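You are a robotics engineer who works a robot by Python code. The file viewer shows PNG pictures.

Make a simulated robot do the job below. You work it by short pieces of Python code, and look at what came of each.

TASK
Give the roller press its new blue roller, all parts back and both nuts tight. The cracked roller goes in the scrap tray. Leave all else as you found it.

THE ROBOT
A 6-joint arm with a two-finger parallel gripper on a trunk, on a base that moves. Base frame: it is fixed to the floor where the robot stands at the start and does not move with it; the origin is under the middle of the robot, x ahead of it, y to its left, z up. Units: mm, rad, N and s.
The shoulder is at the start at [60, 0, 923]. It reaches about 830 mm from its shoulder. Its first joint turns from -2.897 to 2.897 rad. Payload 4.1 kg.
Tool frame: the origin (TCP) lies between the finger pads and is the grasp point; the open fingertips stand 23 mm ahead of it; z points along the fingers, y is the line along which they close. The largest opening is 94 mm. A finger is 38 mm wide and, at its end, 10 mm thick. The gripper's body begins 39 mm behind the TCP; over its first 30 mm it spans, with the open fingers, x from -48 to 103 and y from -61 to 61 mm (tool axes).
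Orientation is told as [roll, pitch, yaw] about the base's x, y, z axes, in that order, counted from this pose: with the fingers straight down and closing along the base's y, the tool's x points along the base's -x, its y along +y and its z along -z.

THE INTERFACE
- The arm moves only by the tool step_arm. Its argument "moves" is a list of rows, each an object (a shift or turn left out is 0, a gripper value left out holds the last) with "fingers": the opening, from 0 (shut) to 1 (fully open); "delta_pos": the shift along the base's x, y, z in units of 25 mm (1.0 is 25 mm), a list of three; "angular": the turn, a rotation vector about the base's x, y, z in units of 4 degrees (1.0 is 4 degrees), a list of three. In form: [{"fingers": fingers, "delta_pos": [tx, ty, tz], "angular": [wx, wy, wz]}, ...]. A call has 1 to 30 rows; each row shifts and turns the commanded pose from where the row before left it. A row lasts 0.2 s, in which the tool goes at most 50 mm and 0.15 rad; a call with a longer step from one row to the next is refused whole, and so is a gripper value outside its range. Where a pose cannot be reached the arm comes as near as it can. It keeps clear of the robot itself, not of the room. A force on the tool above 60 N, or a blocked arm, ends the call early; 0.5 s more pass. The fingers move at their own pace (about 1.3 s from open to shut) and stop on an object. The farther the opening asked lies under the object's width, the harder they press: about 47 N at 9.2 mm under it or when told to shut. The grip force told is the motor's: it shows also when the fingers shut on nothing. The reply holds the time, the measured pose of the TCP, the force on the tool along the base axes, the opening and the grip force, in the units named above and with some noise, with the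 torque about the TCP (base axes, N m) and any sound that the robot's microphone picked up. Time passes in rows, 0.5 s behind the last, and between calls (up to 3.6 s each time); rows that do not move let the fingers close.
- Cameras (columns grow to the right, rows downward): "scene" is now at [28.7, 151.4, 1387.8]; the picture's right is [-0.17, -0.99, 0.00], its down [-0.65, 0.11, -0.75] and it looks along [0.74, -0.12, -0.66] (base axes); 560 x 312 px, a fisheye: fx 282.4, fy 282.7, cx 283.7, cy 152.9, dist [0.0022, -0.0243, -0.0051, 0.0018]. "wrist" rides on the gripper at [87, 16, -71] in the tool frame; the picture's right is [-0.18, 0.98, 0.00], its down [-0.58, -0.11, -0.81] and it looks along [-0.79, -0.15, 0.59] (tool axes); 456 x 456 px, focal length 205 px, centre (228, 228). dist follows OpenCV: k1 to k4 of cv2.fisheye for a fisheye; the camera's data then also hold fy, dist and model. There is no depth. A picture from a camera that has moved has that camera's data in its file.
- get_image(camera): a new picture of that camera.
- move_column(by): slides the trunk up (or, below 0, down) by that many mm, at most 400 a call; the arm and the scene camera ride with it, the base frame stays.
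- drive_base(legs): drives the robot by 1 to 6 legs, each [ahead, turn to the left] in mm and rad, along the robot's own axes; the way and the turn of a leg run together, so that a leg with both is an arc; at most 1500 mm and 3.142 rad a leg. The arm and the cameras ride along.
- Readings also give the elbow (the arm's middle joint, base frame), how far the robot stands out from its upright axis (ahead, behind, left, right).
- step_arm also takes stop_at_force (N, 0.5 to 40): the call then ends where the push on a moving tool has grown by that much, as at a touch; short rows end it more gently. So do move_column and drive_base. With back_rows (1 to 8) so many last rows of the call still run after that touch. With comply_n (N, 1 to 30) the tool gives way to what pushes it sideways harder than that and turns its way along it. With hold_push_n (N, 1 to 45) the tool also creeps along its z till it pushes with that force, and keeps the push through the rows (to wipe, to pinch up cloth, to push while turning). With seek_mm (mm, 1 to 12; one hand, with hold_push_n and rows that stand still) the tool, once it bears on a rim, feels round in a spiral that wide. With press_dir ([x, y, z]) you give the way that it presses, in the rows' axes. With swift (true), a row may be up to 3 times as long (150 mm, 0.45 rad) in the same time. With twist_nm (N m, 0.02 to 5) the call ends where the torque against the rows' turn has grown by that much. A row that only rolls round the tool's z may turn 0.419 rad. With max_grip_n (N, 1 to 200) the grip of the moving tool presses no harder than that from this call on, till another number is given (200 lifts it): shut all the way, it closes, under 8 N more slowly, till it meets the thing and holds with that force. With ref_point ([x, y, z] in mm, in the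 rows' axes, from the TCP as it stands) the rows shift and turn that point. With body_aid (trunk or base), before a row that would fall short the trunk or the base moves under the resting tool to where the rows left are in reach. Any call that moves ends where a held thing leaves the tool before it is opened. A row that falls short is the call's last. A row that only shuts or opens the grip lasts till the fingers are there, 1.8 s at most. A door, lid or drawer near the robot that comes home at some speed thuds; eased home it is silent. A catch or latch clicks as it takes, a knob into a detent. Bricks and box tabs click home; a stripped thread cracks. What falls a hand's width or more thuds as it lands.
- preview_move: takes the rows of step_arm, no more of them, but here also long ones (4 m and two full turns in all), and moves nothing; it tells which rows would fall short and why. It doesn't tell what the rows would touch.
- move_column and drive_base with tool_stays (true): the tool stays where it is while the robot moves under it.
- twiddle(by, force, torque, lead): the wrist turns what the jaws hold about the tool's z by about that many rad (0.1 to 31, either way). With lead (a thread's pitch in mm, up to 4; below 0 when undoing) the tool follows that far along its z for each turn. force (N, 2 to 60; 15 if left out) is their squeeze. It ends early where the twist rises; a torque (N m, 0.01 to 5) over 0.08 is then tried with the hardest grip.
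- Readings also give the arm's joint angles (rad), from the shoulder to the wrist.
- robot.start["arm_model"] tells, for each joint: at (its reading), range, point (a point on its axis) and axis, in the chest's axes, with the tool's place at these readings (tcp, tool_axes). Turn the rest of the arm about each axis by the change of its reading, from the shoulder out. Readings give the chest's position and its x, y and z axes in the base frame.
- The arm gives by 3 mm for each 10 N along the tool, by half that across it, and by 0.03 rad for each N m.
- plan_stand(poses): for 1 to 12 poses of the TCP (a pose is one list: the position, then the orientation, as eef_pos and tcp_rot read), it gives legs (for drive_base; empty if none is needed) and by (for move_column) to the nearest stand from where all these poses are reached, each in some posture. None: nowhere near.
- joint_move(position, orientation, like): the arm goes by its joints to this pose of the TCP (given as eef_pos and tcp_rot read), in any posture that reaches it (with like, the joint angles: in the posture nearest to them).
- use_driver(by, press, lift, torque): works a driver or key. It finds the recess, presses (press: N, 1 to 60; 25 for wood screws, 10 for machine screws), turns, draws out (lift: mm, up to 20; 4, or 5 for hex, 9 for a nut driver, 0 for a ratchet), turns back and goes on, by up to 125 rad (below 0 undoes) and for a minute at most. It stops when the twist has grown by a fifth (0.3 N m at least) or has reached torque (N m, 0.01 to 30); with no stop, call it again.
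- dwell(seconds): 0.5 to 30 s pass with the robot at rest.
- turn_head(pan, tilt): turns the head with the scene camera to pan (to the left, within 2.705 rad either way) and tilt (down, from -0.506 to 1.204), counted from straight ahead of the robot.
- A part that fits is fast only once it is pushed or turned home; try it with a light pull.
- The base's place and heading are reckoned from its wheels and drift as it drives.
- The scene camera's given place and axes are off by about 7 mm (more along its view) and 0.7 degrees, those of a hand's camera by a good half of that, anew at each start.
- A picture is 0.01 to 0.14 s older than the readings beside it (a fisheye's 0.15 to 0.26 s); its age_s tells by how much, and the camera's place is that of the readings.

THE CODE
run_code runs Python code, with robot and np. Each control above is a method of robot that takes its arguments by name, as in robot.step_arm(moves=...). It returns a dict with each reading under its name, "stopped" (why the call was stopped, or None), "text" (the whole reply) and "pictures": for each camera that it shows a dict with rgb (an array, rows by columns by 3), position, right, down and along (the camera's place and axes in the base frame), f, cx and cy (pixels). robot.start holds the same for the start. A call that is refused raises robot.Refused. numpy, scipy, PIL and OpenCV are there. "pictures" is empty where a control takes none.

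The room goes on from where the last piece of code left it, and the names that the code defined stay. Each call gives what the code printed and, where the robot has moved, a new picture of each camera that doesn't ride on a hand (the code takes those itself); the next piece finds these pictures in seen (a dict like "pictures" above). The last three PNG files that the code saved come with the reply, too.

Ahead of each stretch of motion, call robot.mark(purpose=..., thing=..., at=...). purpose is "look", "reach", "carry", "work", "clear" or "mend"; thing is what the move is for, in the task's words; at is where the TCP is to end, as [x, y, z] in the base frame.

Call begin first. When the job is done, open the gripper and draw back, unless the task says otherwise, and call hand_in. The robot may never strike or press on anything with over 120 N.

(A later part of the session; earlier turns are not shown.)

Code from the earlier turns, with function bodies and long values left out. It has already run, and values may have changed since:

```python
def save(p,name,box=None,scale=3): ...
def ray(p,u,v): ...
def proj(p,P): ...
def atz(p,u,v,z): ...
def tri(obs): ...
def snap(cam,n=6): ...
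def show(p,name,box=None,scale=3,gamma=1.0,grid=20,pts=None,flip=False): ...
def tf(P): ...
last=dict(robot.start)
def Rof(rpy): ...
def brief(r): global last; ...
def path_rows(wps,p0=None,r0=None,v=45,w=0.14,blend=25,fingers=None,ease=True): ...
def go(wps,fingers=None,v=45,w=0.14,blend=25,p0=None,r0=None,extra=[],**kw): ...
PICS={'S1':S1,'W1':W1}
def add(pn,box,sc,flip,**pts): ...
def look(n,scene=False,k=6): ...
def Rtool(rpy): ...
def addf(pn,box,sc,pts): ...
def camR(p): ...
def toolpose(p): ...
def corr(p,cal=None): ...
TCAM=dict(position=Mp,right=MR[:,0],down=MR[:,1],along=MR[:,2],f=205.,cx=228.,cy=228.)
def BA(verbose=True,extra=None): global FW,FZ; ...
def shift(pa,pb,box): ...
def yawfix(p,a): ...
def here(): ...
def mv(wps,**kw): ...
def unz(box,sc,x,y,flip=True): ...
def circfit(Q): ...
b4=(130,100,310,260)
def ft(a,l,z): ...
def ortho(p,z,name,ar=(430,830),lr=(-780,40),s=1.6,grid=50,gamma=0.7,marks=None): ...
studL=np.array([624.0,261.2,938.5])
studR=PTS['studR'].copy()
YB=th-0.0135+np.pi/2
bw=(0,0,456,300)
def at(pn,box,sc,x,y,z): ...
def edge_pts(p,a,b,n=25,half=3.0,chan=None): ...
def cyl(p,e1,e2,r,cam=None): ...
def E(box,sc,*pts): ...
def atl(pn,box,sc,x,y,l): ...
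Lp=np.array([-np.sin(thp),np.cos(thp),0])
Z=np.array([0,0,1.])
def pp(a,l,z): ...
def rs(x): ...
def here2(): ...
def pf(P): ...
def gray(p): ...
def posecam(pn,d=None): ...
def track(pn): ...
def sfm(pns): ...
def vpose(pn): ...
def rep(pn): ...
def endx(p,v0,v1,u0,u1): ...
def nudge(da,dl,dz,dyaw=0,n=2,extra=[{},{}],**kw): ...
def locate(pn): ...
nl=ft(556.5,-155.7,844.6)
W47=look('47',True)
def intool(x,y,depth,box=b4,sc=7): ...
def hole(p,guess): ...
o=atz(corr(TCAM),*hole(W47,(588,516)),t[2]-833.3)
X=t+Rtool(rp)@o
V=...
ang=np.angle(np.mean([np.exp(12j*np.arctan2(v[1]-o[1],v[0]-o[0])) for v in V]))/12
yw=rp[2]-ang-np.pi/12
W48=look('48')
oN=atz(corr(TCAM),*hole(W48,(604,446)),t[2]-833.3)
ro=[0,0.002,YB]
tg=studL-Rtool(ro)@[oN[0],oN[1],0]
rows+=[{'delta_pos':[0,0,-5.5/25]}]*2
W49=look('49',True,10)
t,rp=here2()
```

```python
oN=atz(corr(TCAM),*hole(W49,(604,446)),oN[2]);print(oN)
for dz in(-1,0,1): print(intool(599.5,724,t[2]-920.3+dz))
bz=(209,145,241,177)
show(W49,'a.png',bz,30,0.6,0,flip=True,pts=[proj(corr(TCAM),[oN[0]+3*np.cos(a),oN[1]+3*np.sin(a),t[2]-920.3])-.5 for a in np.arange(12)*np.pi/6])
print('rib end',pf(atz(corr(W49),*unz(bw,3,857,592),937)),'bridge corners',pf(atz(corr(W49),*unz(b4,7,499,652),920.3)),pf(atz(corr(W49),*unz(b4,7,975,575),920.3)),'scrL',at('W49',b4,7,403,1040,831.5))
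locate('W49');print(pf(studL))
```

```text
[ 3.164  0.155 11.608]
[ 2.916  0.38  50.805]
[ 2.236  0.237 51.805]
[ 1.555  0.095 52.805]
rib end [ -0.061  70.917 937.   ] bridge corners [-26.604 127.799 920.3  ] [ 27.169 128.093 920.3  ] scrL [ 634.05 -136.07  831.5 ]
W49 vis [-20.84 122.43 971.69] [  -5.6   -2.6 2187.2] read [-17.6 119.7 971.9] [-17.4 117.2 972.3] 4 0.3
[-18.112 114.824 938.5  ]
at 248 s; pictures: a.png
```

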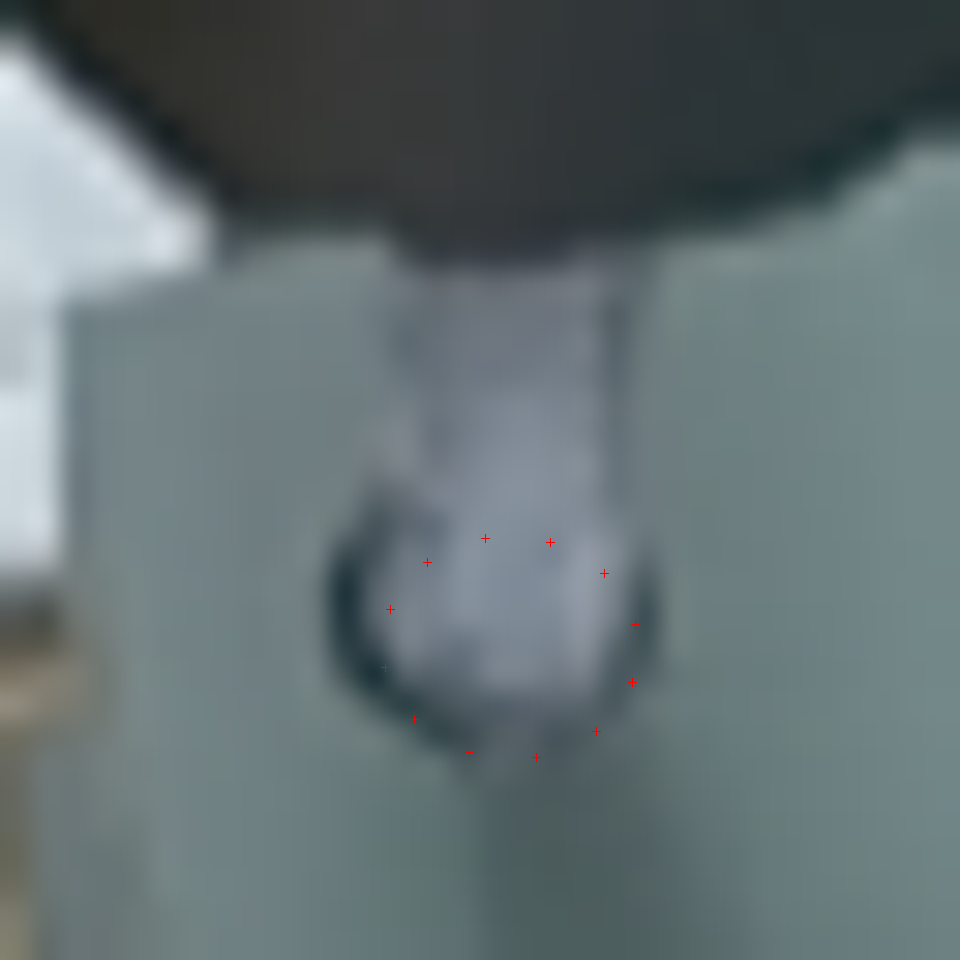

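```python
rows=[{'delta_pos':((0.4*Lp-2.5*Z)/25).tolist()}]*2+[{'delta_pos':[0,0,-2/25]}]*11
r=brief(robot.step_arm(moves=rows,stop_at_force=5))
W50=look('50',True,10);print(here())
t,rp=here2()
show(W50,'w.png',b4,7,0.55,0,flip=True)
print(hole(W50,(604,446)))
```

```text
{'t': 249.7, 'eef_pos': [621.7, 264.3, 963.9], 'tcp_rot': [0.002, 0.003, 2.183], 'force': [-0.2, 0.3, 0.6], 'ft_torque': [-0.02, -0.02, -0.01], 'finger_gap': 24.6, 'gripper_force': 47.2, 'stopped': "stopped in row 5: the force on the tool changed by as much as was asked; the commanded pose now lies on the row's line, as far along as the tool got"}
    joint angles: [-0.417, 0.279, 0.0, 1.611, -0.002, 1.253, -1.157]
    joints allow a turn about the tool's z of: [4.014, -1.745]
    stopped in row 5: the force on the tool changed by as much as was asked; the commanded pose now lies on the row's line, as far along as the tool got
(array([621.722, 265.29 , 964.55 ]), array([-0.   ,  0.002,  2.184]))
[223.614 196.38 ]
at 250 s; pictures: scene, w.png
```

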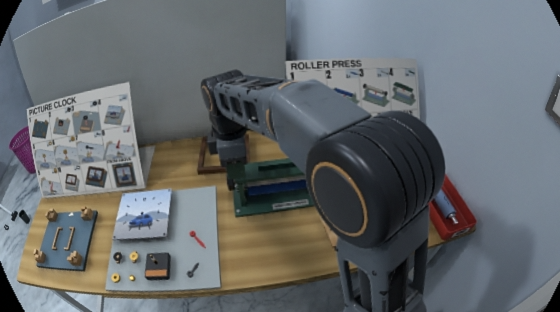

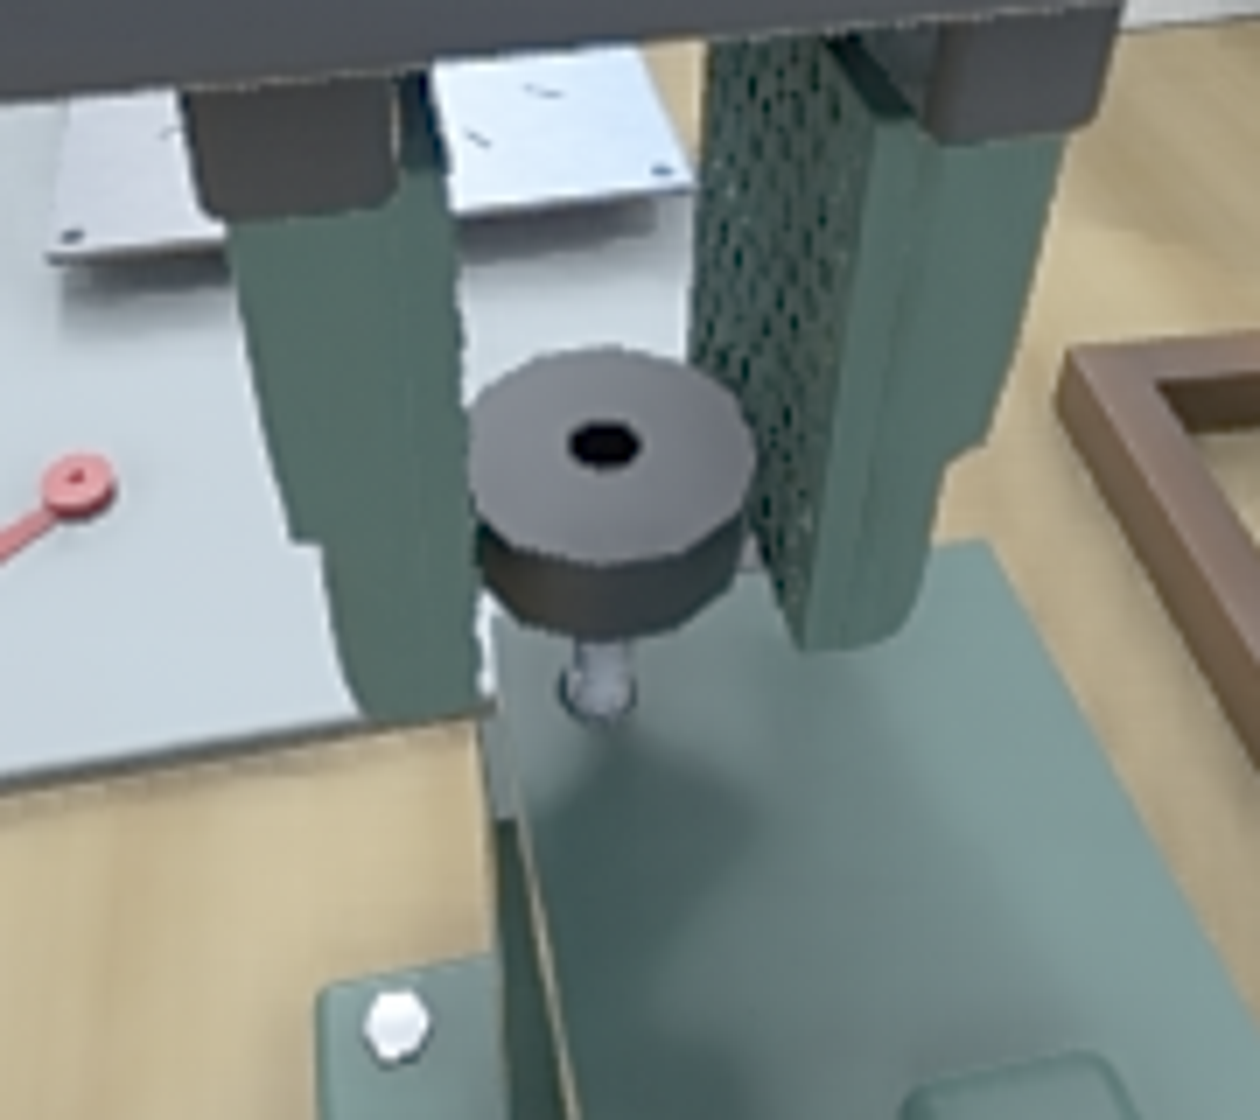

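```python
print(oN)
for dz in(-1,0,1): print(intool(599.5,691,t[2]-920.3+dz))
bz=(209,148,241,180)
show(W50,'a.png',bz,30,0.6,0,flip=True,pts=[proj(corr(TCAM),[oN[0]+3*np.cos(a),oN[1]+3*np.sin(a),t[2]-z])-.5 for a in np.arange(12)*np.pi/6 for z in(920.3,)]+[proj(corr(TCAM),[oN[0],oN[1]+s,t[2]-z])-.5 for s in(-3,3) for z in(923,925,927)])
```

```text
[ 3.164  0.155 11.608]
[ 4.697  0.776 42.925]
[ 3.986  0.628 43.925]
[ 3.275  0.479 44.925]
at 250 s; pictures: a.png
```

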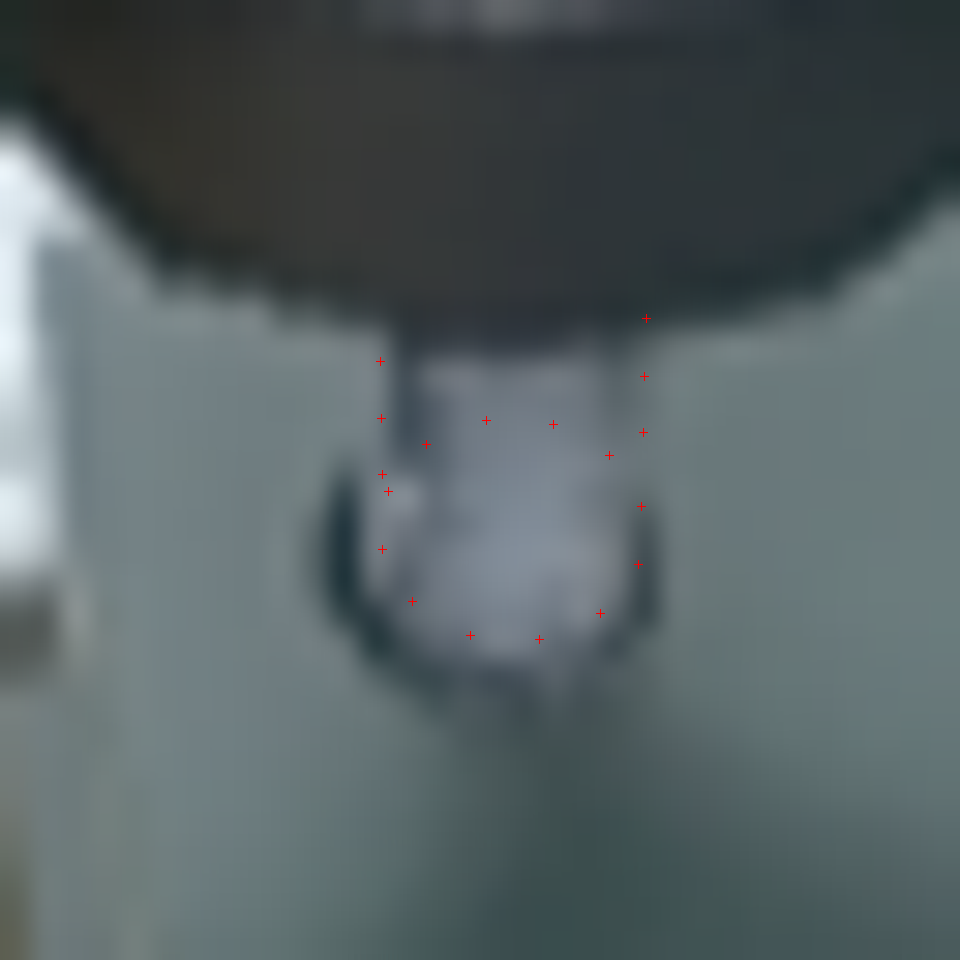

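```python
robot.mark(purpose='work',thing='left nut',at=[622.5,264,951])
r=nudge(-0.3,-1.4,-1.4,n=4,extra=[{},{},{}])
W51=look('51',False,10);print(here())
t,rp=here2()
show(W51,'a.png',bz,30,0.6,0,flip=True,pts=[proj(corr(TCAM),[oN[0]+3*np.cos(a),oN[1]+3*np.sin(a),t[2]-z])-.5 for a in np.arange(12)*np.pi/6 for z in(920.3,)])
```

```text
{'t': 251.4, 'eef_pos': [622.4, 264.0, 961.3], 'tcp_rot': [0.002, 0.005, 2.183], 'force': [1.3, -0.2, -0.1], 'ft_torque': [-0.02, 0.02, 0.03], 'finger_gap': 24.6, 'gripper_force': 47.2, 'stopped': None}
    mean force: [0.78, -0.2, 1.5]
    joint angles: [-0.415, 0.278, 0.0, 1.62, -0.003, 1.248, -1.159]
    joints allow a turn about the tool's z of: [4.014, -1.745]
(array([621.851, 263.926, 962.505]), array([0.001, 0.003, 2.185]))
at 251 s; pictures: scene, a.png
```

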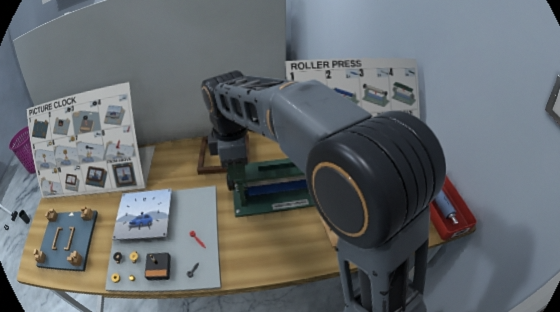

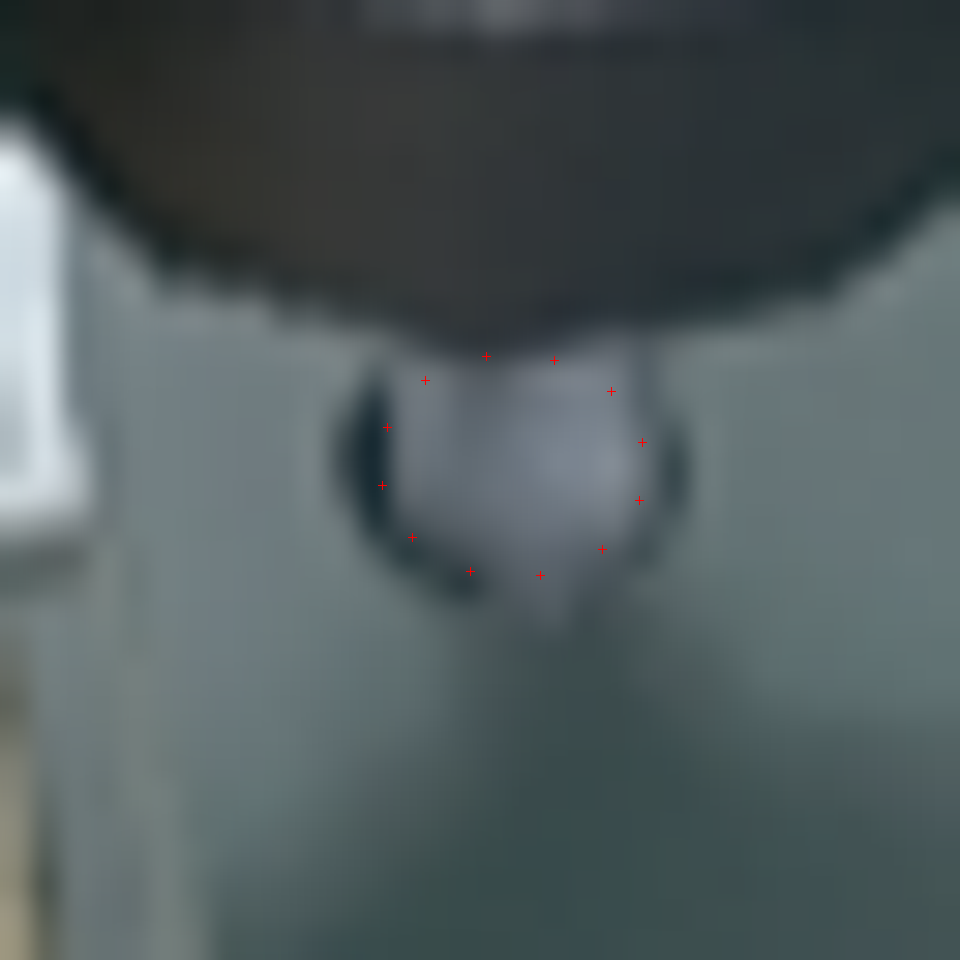

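```python
r=brief(robot.step_arm(moves=[{'delta_pos':[0,0,-2/25]}]*9,stop_at_force=7))
W52=look('52',False,10);print(here())
show(W52,'w.png',b4,7,0.55,0,flip=True)
```

```text
{'t': 253.8, 'eef_pos': [623.6, 263.6, 951.2], 'tcp_rot': [0.0, 0.005, 2.183], 'force': [0.3, -0.8, 0.4], 'ft_torque': [-0.02, -0.04, -0.02], 'finger_gap': 24.6, 'gripper_force': 47.3, 'stopped': "stopped in row 9: the force on the tool changed by as much as was asked; the commanded pose now lies on the row's line, as far along as the tool got"}
    joint angles: [-0.414, 0.284, 0.0, 1.642, -0.003, 1.215, -1.159]
    joints allow a turn about the tool's z of: [4.014, -1.745]
    stopped in row 9: the force on the tool changed by as much as was asked; the commanded pose now lies on the row's line, as far along as the tool got
(array([622.038, 263.624, 951.68 ]), array([-0.002,  0.003,  2.183]))
at 254 s; pictures: scene, w.png
```

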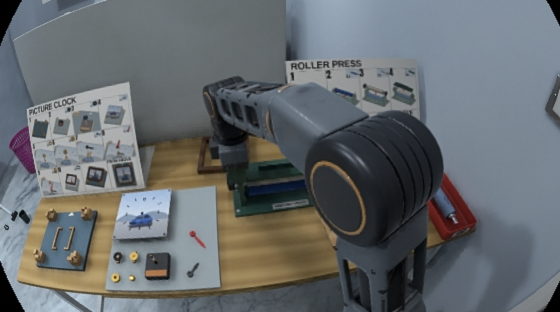

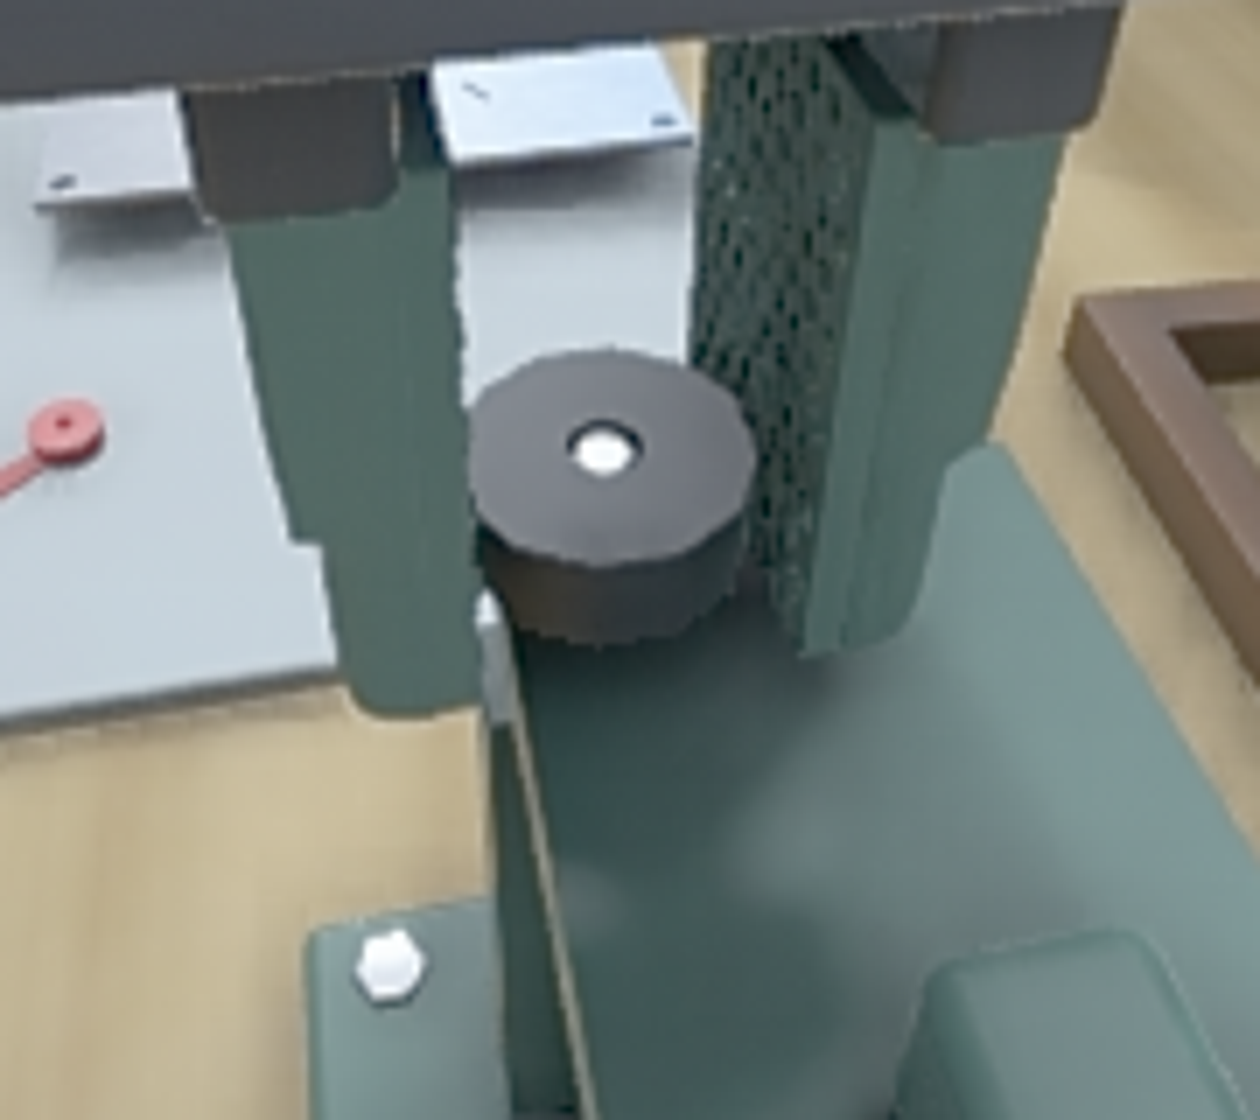

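```python
t,rp=here2();ref=Rtool(rp)@[oN[0],oN[1],0]
robot.mark(purpose='work',thing='left nut',at=[624,261,946])
rows=[{'delta_pos':[0,0,(-0.4 if i<2 else -0.03)/25],'angular':[0,0,-0.1496/np.radians(4)]} for i in range(14)]
r=brief(robot.step_arm(moves=rows,ref_point=ref.tolist(),twist_nm=0.3))
W53=look('53');t,rp=here2();print(t,rp,t+Rtool(rp)@oN)
show(W53,'a.png',b4,5,0.55,0,flip=True)
if not r['stopped']:
    ref=Rtool(rp)@[oN[0],oN[1],0]
    zt=Rtool(rp)[:,2]
    rows=[{'fingers':0.38},{'delta_pos':(ref/25).tolist(),'angular':[0,0,0.1416/np.radians(4)]}]+[{'angular':(-zt*0.375/np.radians(4)).tolist()}]*8
    try: r=brief(robot.step_arm(moves=rows+[{}]))
    except robot.Refused as e: print('refused',e)
    W54=look('54');t,rp=here2();print(t,rp)
    show(W54,'w.png',b4,7,0.55,0,flip=True,pts=[proj(corr(TCAM),[0,0,t[2]-939.4])-.5])
```

```text
{'t': 256.9, 'eef_pos': [627.2, 260.9, 951.9], 'tcp_rot': [-0.001, -0.001, 0.089], 'force': [-0.2, 2.0, 3.2], 'ft_torque': [-0.03, 0.02, 0.03], 'finger_gap': 24.6, 'gripper_force': 47.5, 'stopped': None}
    joint angles: [-0.403, 0.286, 0.0, 1.641, 0.0, 1.215, 0.923]
    joints allow a turn about the tool's z of: [2.094, -3.84]
[627.811 260.58  951.509] [-0.002 -0.001  0.09 ] [624.659 260.433 939.897]
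{'t': 259.8, 'eef_pos': [623.1, 260.4, 949.6], 'tcp_rot': [0.002, -0.003, -3.046], 'force': [0.9, -0.7, -1.0], 'ft_torque': [0.0, -0.01, 0.0], 'finger_gap': 35.7, 'gripper_force': 0.1, 'stopped': None}
    joint angles: [-0.408, 0.281, 0.0, 1.651, 0.0, 1.213, -2.22]
    joints allow a turn about the tool's z of: [5.236, -0.698]
[622.974 260.497 949.828] [ 0.001 -0.002 -3.045]
at 260 s; pictures: scene, a.png, w.png
```

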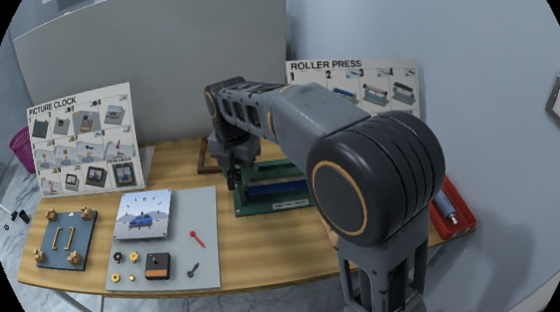

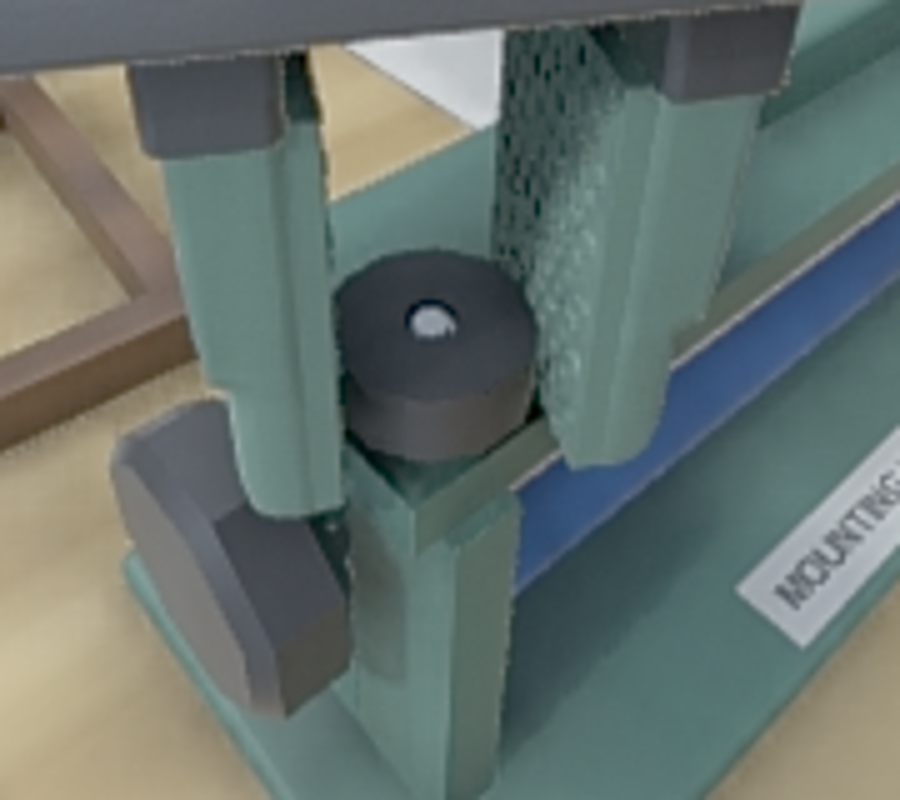

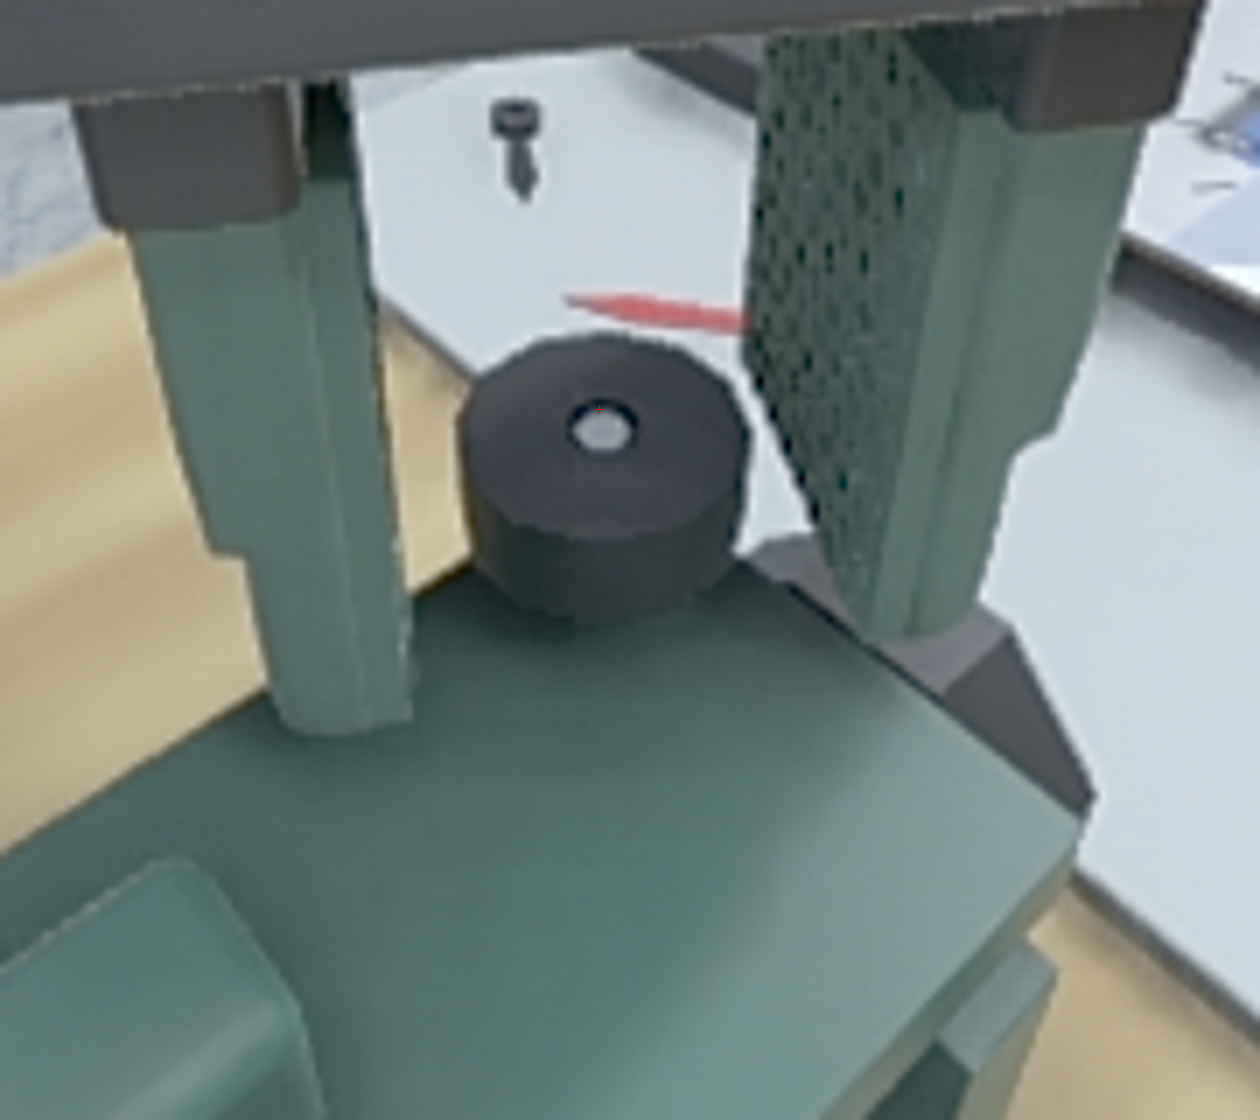

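```python
r=brief(robot.step_arm(moves=[{'delta_pos':[1.0/25,0.3/25,0.4/25],'fingers':0.22},{},{}]))
print(here2())
r=brief(robot.twiddle(by=31,force=18,torque=0.6,lead=1.0))
print(here2())
W55=look('55',True)
show(W55,'w.png',b4,7,0.55,0,flip=True,pts=[proj(corr(TCAM),[0,0,here2()[0][2]-935])-.5])
```

```text
{'t': 260.4, 'eef_pos': [624.5, 261.4, 949.7], 'tcp_rot': [-0.002, -0.002, -3.052], 'force': [0.4, 3.3, -0.3], 'ft_torque': [0.06, 0.0, 0.01], 'finger_gap': 25.1, 'gripper_force': 20.4, 'stopped': None}
    mean force: [0.11, 1.04, -0.11]
    joint angles: [-0.407, 0.283, 0.0, 1.648, 0.002, 1.213, -2.215]
    joints allow a turn about the tool's z of: [5.236, -0.698]
(array([623.735, 261.381, 950.149]), array([-0.001, -0.001, -3.052]))
{'t': 326.9, 'eef_pos': [623.7, 261.2, 945.8], 'tcp_rot': [-0.002, -0.001, -0.548], 'force': [0.7, 0.3, -0.9], 'ft_torque': [0.02, -0.04, -0.01], 'finger_gap': 39.1, 'gripper_force': 0.0, 'stopped': 'the twist at the wrist rose to the torque asked for'}
    mean force: [-0.27, 0.2, 0.19]
    joint angles: [-0.408, 0.288, 0.0, 1.658, -0.002, 1.196, 1.569]
    fingers rolled: 25.098
    strokes: 11
    stopped: the twist at the wrist rose to the torque asked for
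(array([623.467, 260.757, 945.25 ]), array([-0.002, -0.001, -0.549]))
at 327 s; pictures: scene, w.png
```

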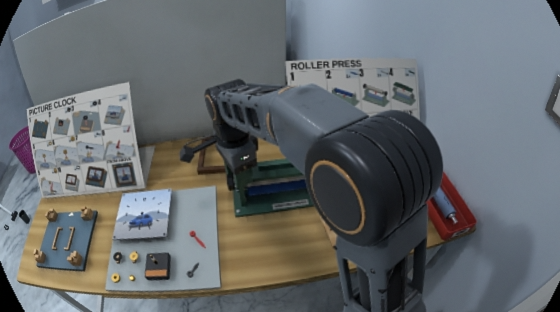

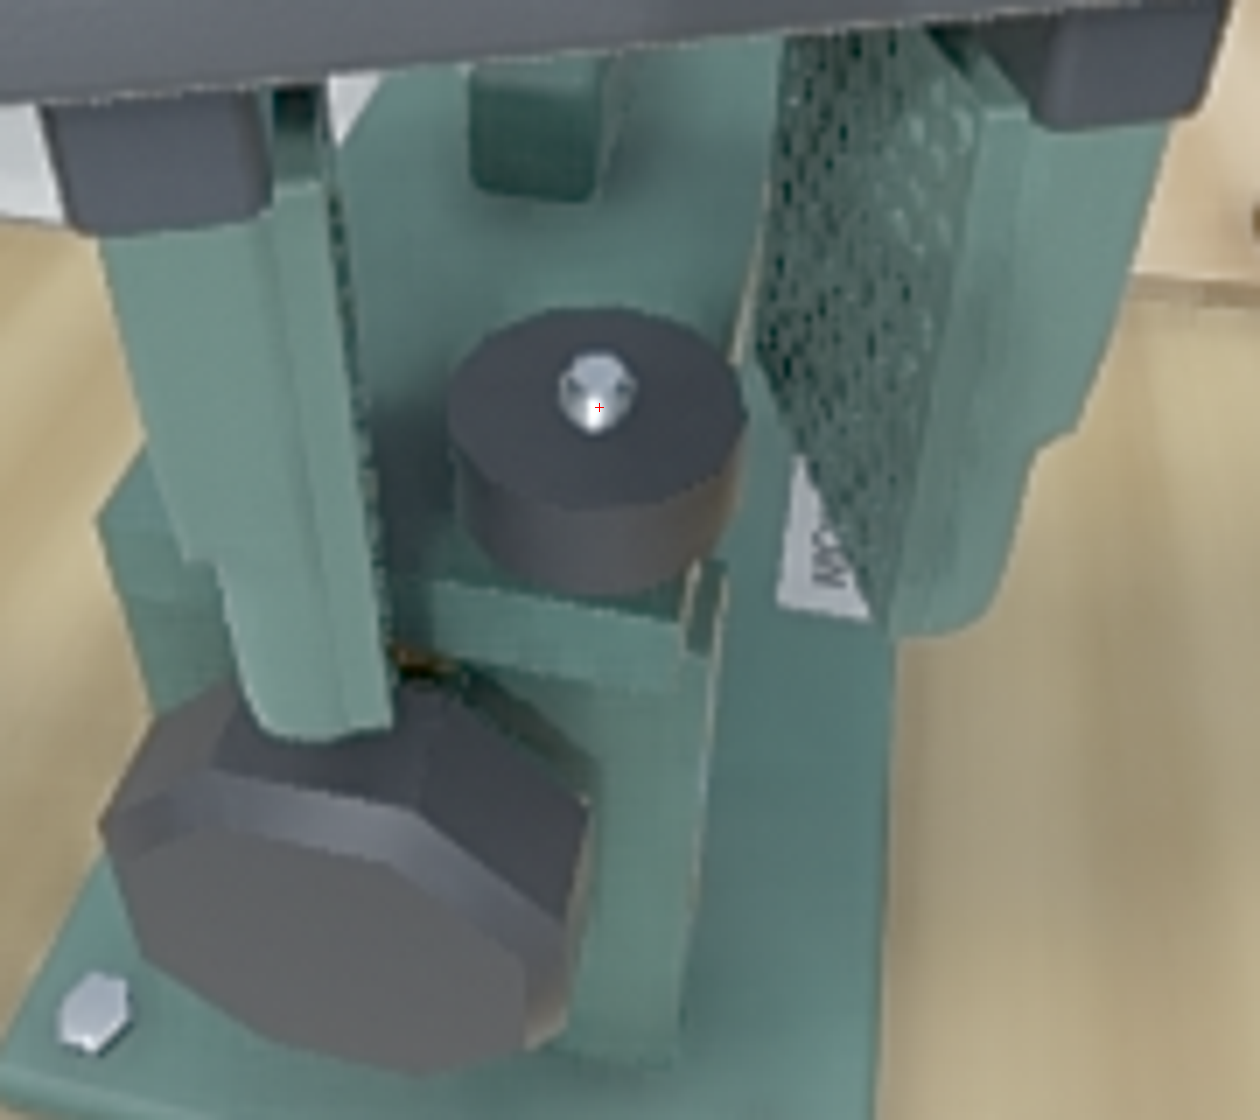

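```python
t,rp=here2()
nr=ft(665.9,-498.6,845)
robot.mark(purpose='reach',thing='right nut',at=nr.tolist())
ro=[0,0,0.626]
rows=path_rows([([t[0],t[1],1000],None),([nr[0],nr[1],995],ro),([nr[0],nr[1],880],ro)],t,rp,blend=22,v=42)
rows+=[{'delta_pos':[0,0,-8/25]}]*2
r=brief(robot.step_arm(moves=rows+[{},{}]))
W56=look('56',True);t,rp=here2()
print(tf(here()[0]),tf(last['eef_pos']))
show(W56,'w.png',b4,7,0.6,0,flip=True,pts=[proj(corr(TCAM),[0,0,t[2]-833.3])-.5])
show(PICS['S56'],'a.png',(215,125,365,225),9,0.65,0)
```

```text
{'t': 330.6, 'eef_pos': [832.1, -13.8, 863.3], 'tcp_rot': [-0.001, -0.002, 0.628], 'force': [-0.7, -1.4, 0.3], 'ft_torque': [-0.01, -0.01, -0.03], 'finger_gap': 39.1, 'gripper_force': 0.1, 'stopped': None}
    mean force: [-0.13, 0.07, -0.25]
    joint angles: [0.372, 0.405, 0.0, 1.751, 0.0, 0.984, -0.391]
    joints allow a turn about the tool's z of: [3.316, -2.618]
[ 667.459 -497.955  863.596] [ 666.728 -498.051  863.3  ]
at 331 s; pictures: scene, w.png, a.png
```

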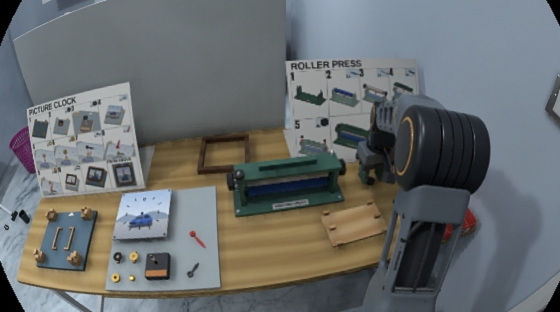

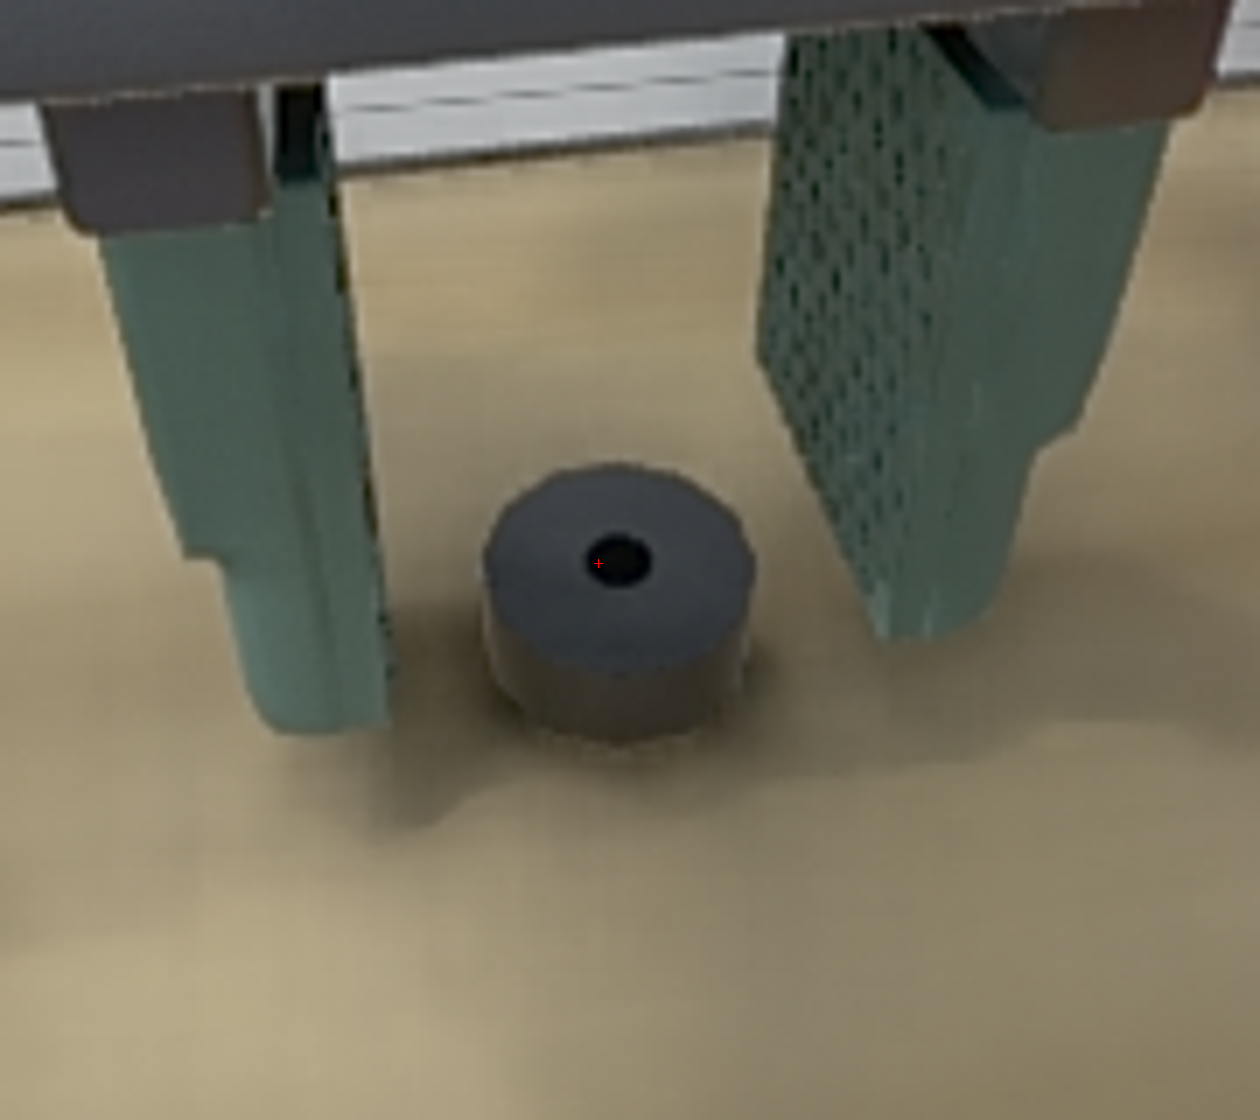

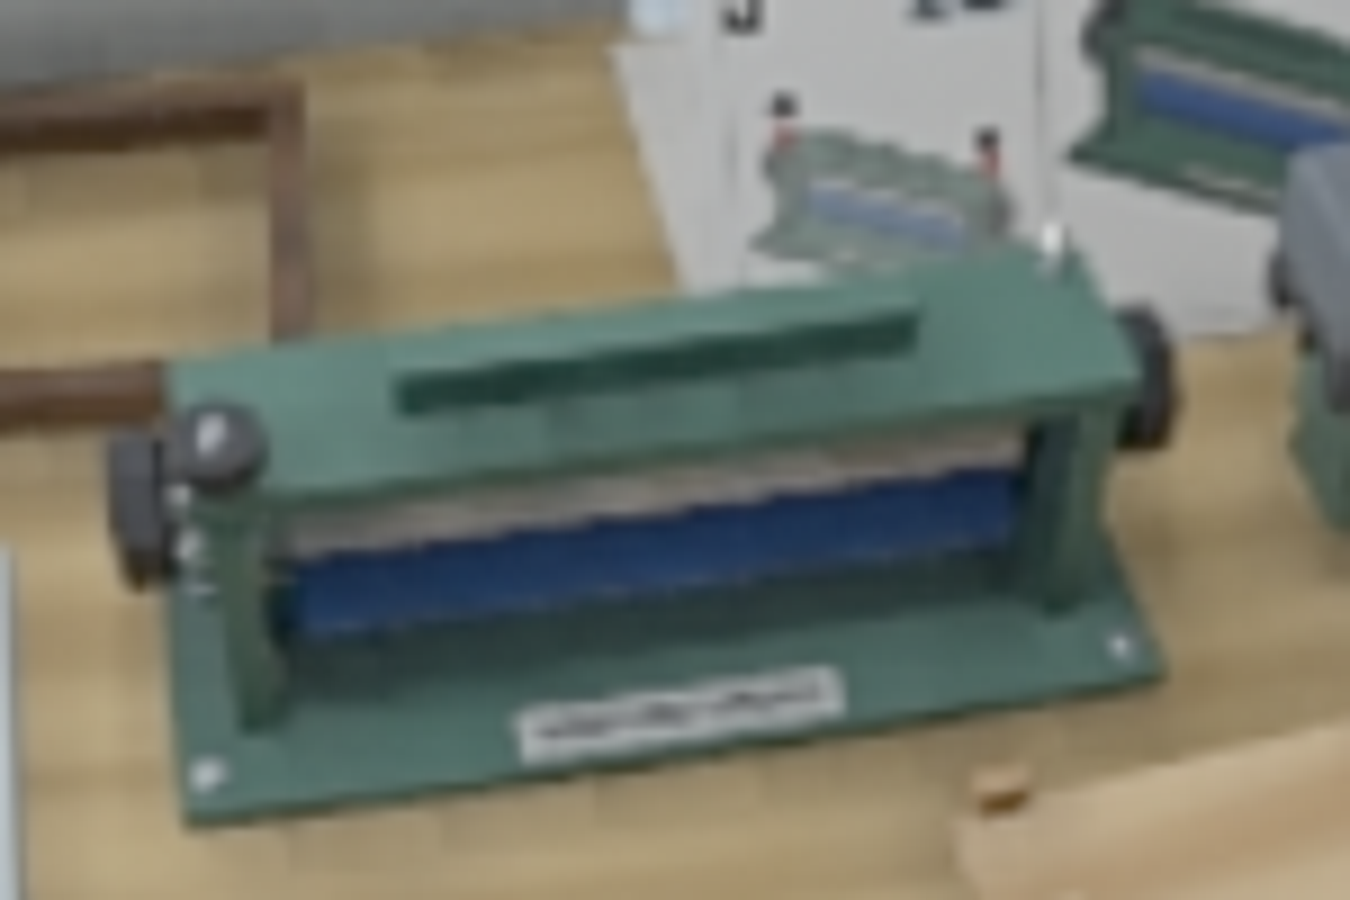

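```python
o=intool(618,560,t[2]-833.3);print(o)
X=t+Rtool(rp)@[o[0],o[1]*0.7,0]
r=go([([X[0],X[1],844.8],None)],p0=t,r0=rp,v=9,extra=[{'fingers':0.0},{},{}])
W57=look('57');t,rp=here2();print(t)
dN=t[2]-833.3
show(W57,'b.png',b4,5,0.6,0,flip=True,pts=[proj(corr(TCAM),[0,0,dN])-.5])
oN=atz(corr(TCAM),*hole(W57,(599,420)),dN);print(oN)
if 22<last['finger_gap']<27 and np.hypot(*oN[:2])<2.5:
    ro=[0,0,YB];tg=studR-Rtool(ro)@[oN[0],0,0]
    robot.mark(purpose='carry',thing='right nut',at=[float(tg[0]),float(tg[1]),951])
    rows=path_rows([([t[0],t[1],905],None),([t[0],t[1],995],[0,0,1.45]),([tg[0],tg[1],995],ro),([tg[0],tg[1],982],ro)],t,rp,blend=20,v=38)
    rows+=[{'delta_pos':[0,0,-7/25]}]*2
    r=brief(robot.step_arm(moves=rows+[{},{}]))
    W58=look('58',True,10);print(here(),tg)
    t,rp=here2()
    oN=atz(corr(TCAM),*hole(W58,(599,420)),dN);print(oN)
    show(W58,'w.png',b4,7,0.55,0,flip=True,pts=[proj(corr(TCAM),oN)-.5,proj(corr(TCAM),[oN[0],oN[1],t[2]-920.3])-.5])
    show(W58,'a.png',bz,30,0.6,0,flip=True,pts=[proj(corr(TCAM),[oN[0]+3*np.cos(a),oN[1]+3*np.sin(a),t[2]-920.3])-.5 for a in np.arange(12)*np.pi/6])
```

```text
[-0.073 -1.911 30.148]
{'t': 332.8, 'eef_pos': [833.4, -14.7, 845.4], 'tcp_rot': [-0.001, -0.004, 0.628], 'force': [0.6, -0.1, 0.2], 'ft_torque': [0.01, 0.04, -0.03], 'finger_gap': 24.5, 'gripper_force': 46.7, 'stopped': None}
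    mean force: [-0.02, 0.11, 0.37]
    joint angles: [0.374, 0.433, 0.0, 1.766, 0.0, 0.939, -0.393]
    joints allow a turn about the tool's z of: [3.316, -2.618]
[833.347 -14.697 845.15 ]
[ 1.009  0.154 11.85 ]
{'t': 336.7, 'eef_pos': [785.3, 94.9, 968.2], 'tcp_rot': [0.003, 0.002, 2.179], 'force': [0.1, 0.4, -0.2], 'ft_torque': [-0.01, -0.01, 0.02], 'finger_gap': 24.5, 'gripper_force': 47.7, 'stopped': None}
    mean force: [0.19, 0.54, -0.79]
    joint angles: [0.11, 0.278, 0.0, 1.604, -0.002, 1.264, -1.677]
    joints allow a turn about the tool's z of: [4.538, -1.222]
(array([784.234,  95.258, 968.12 ]), array([0.002, 0.002, 2.179])) [784.92   94.789 938.517]
[ 0.926  0.062 11.85 ]
at 337 s; pictures: scene, b.png, w.png, a.png
```

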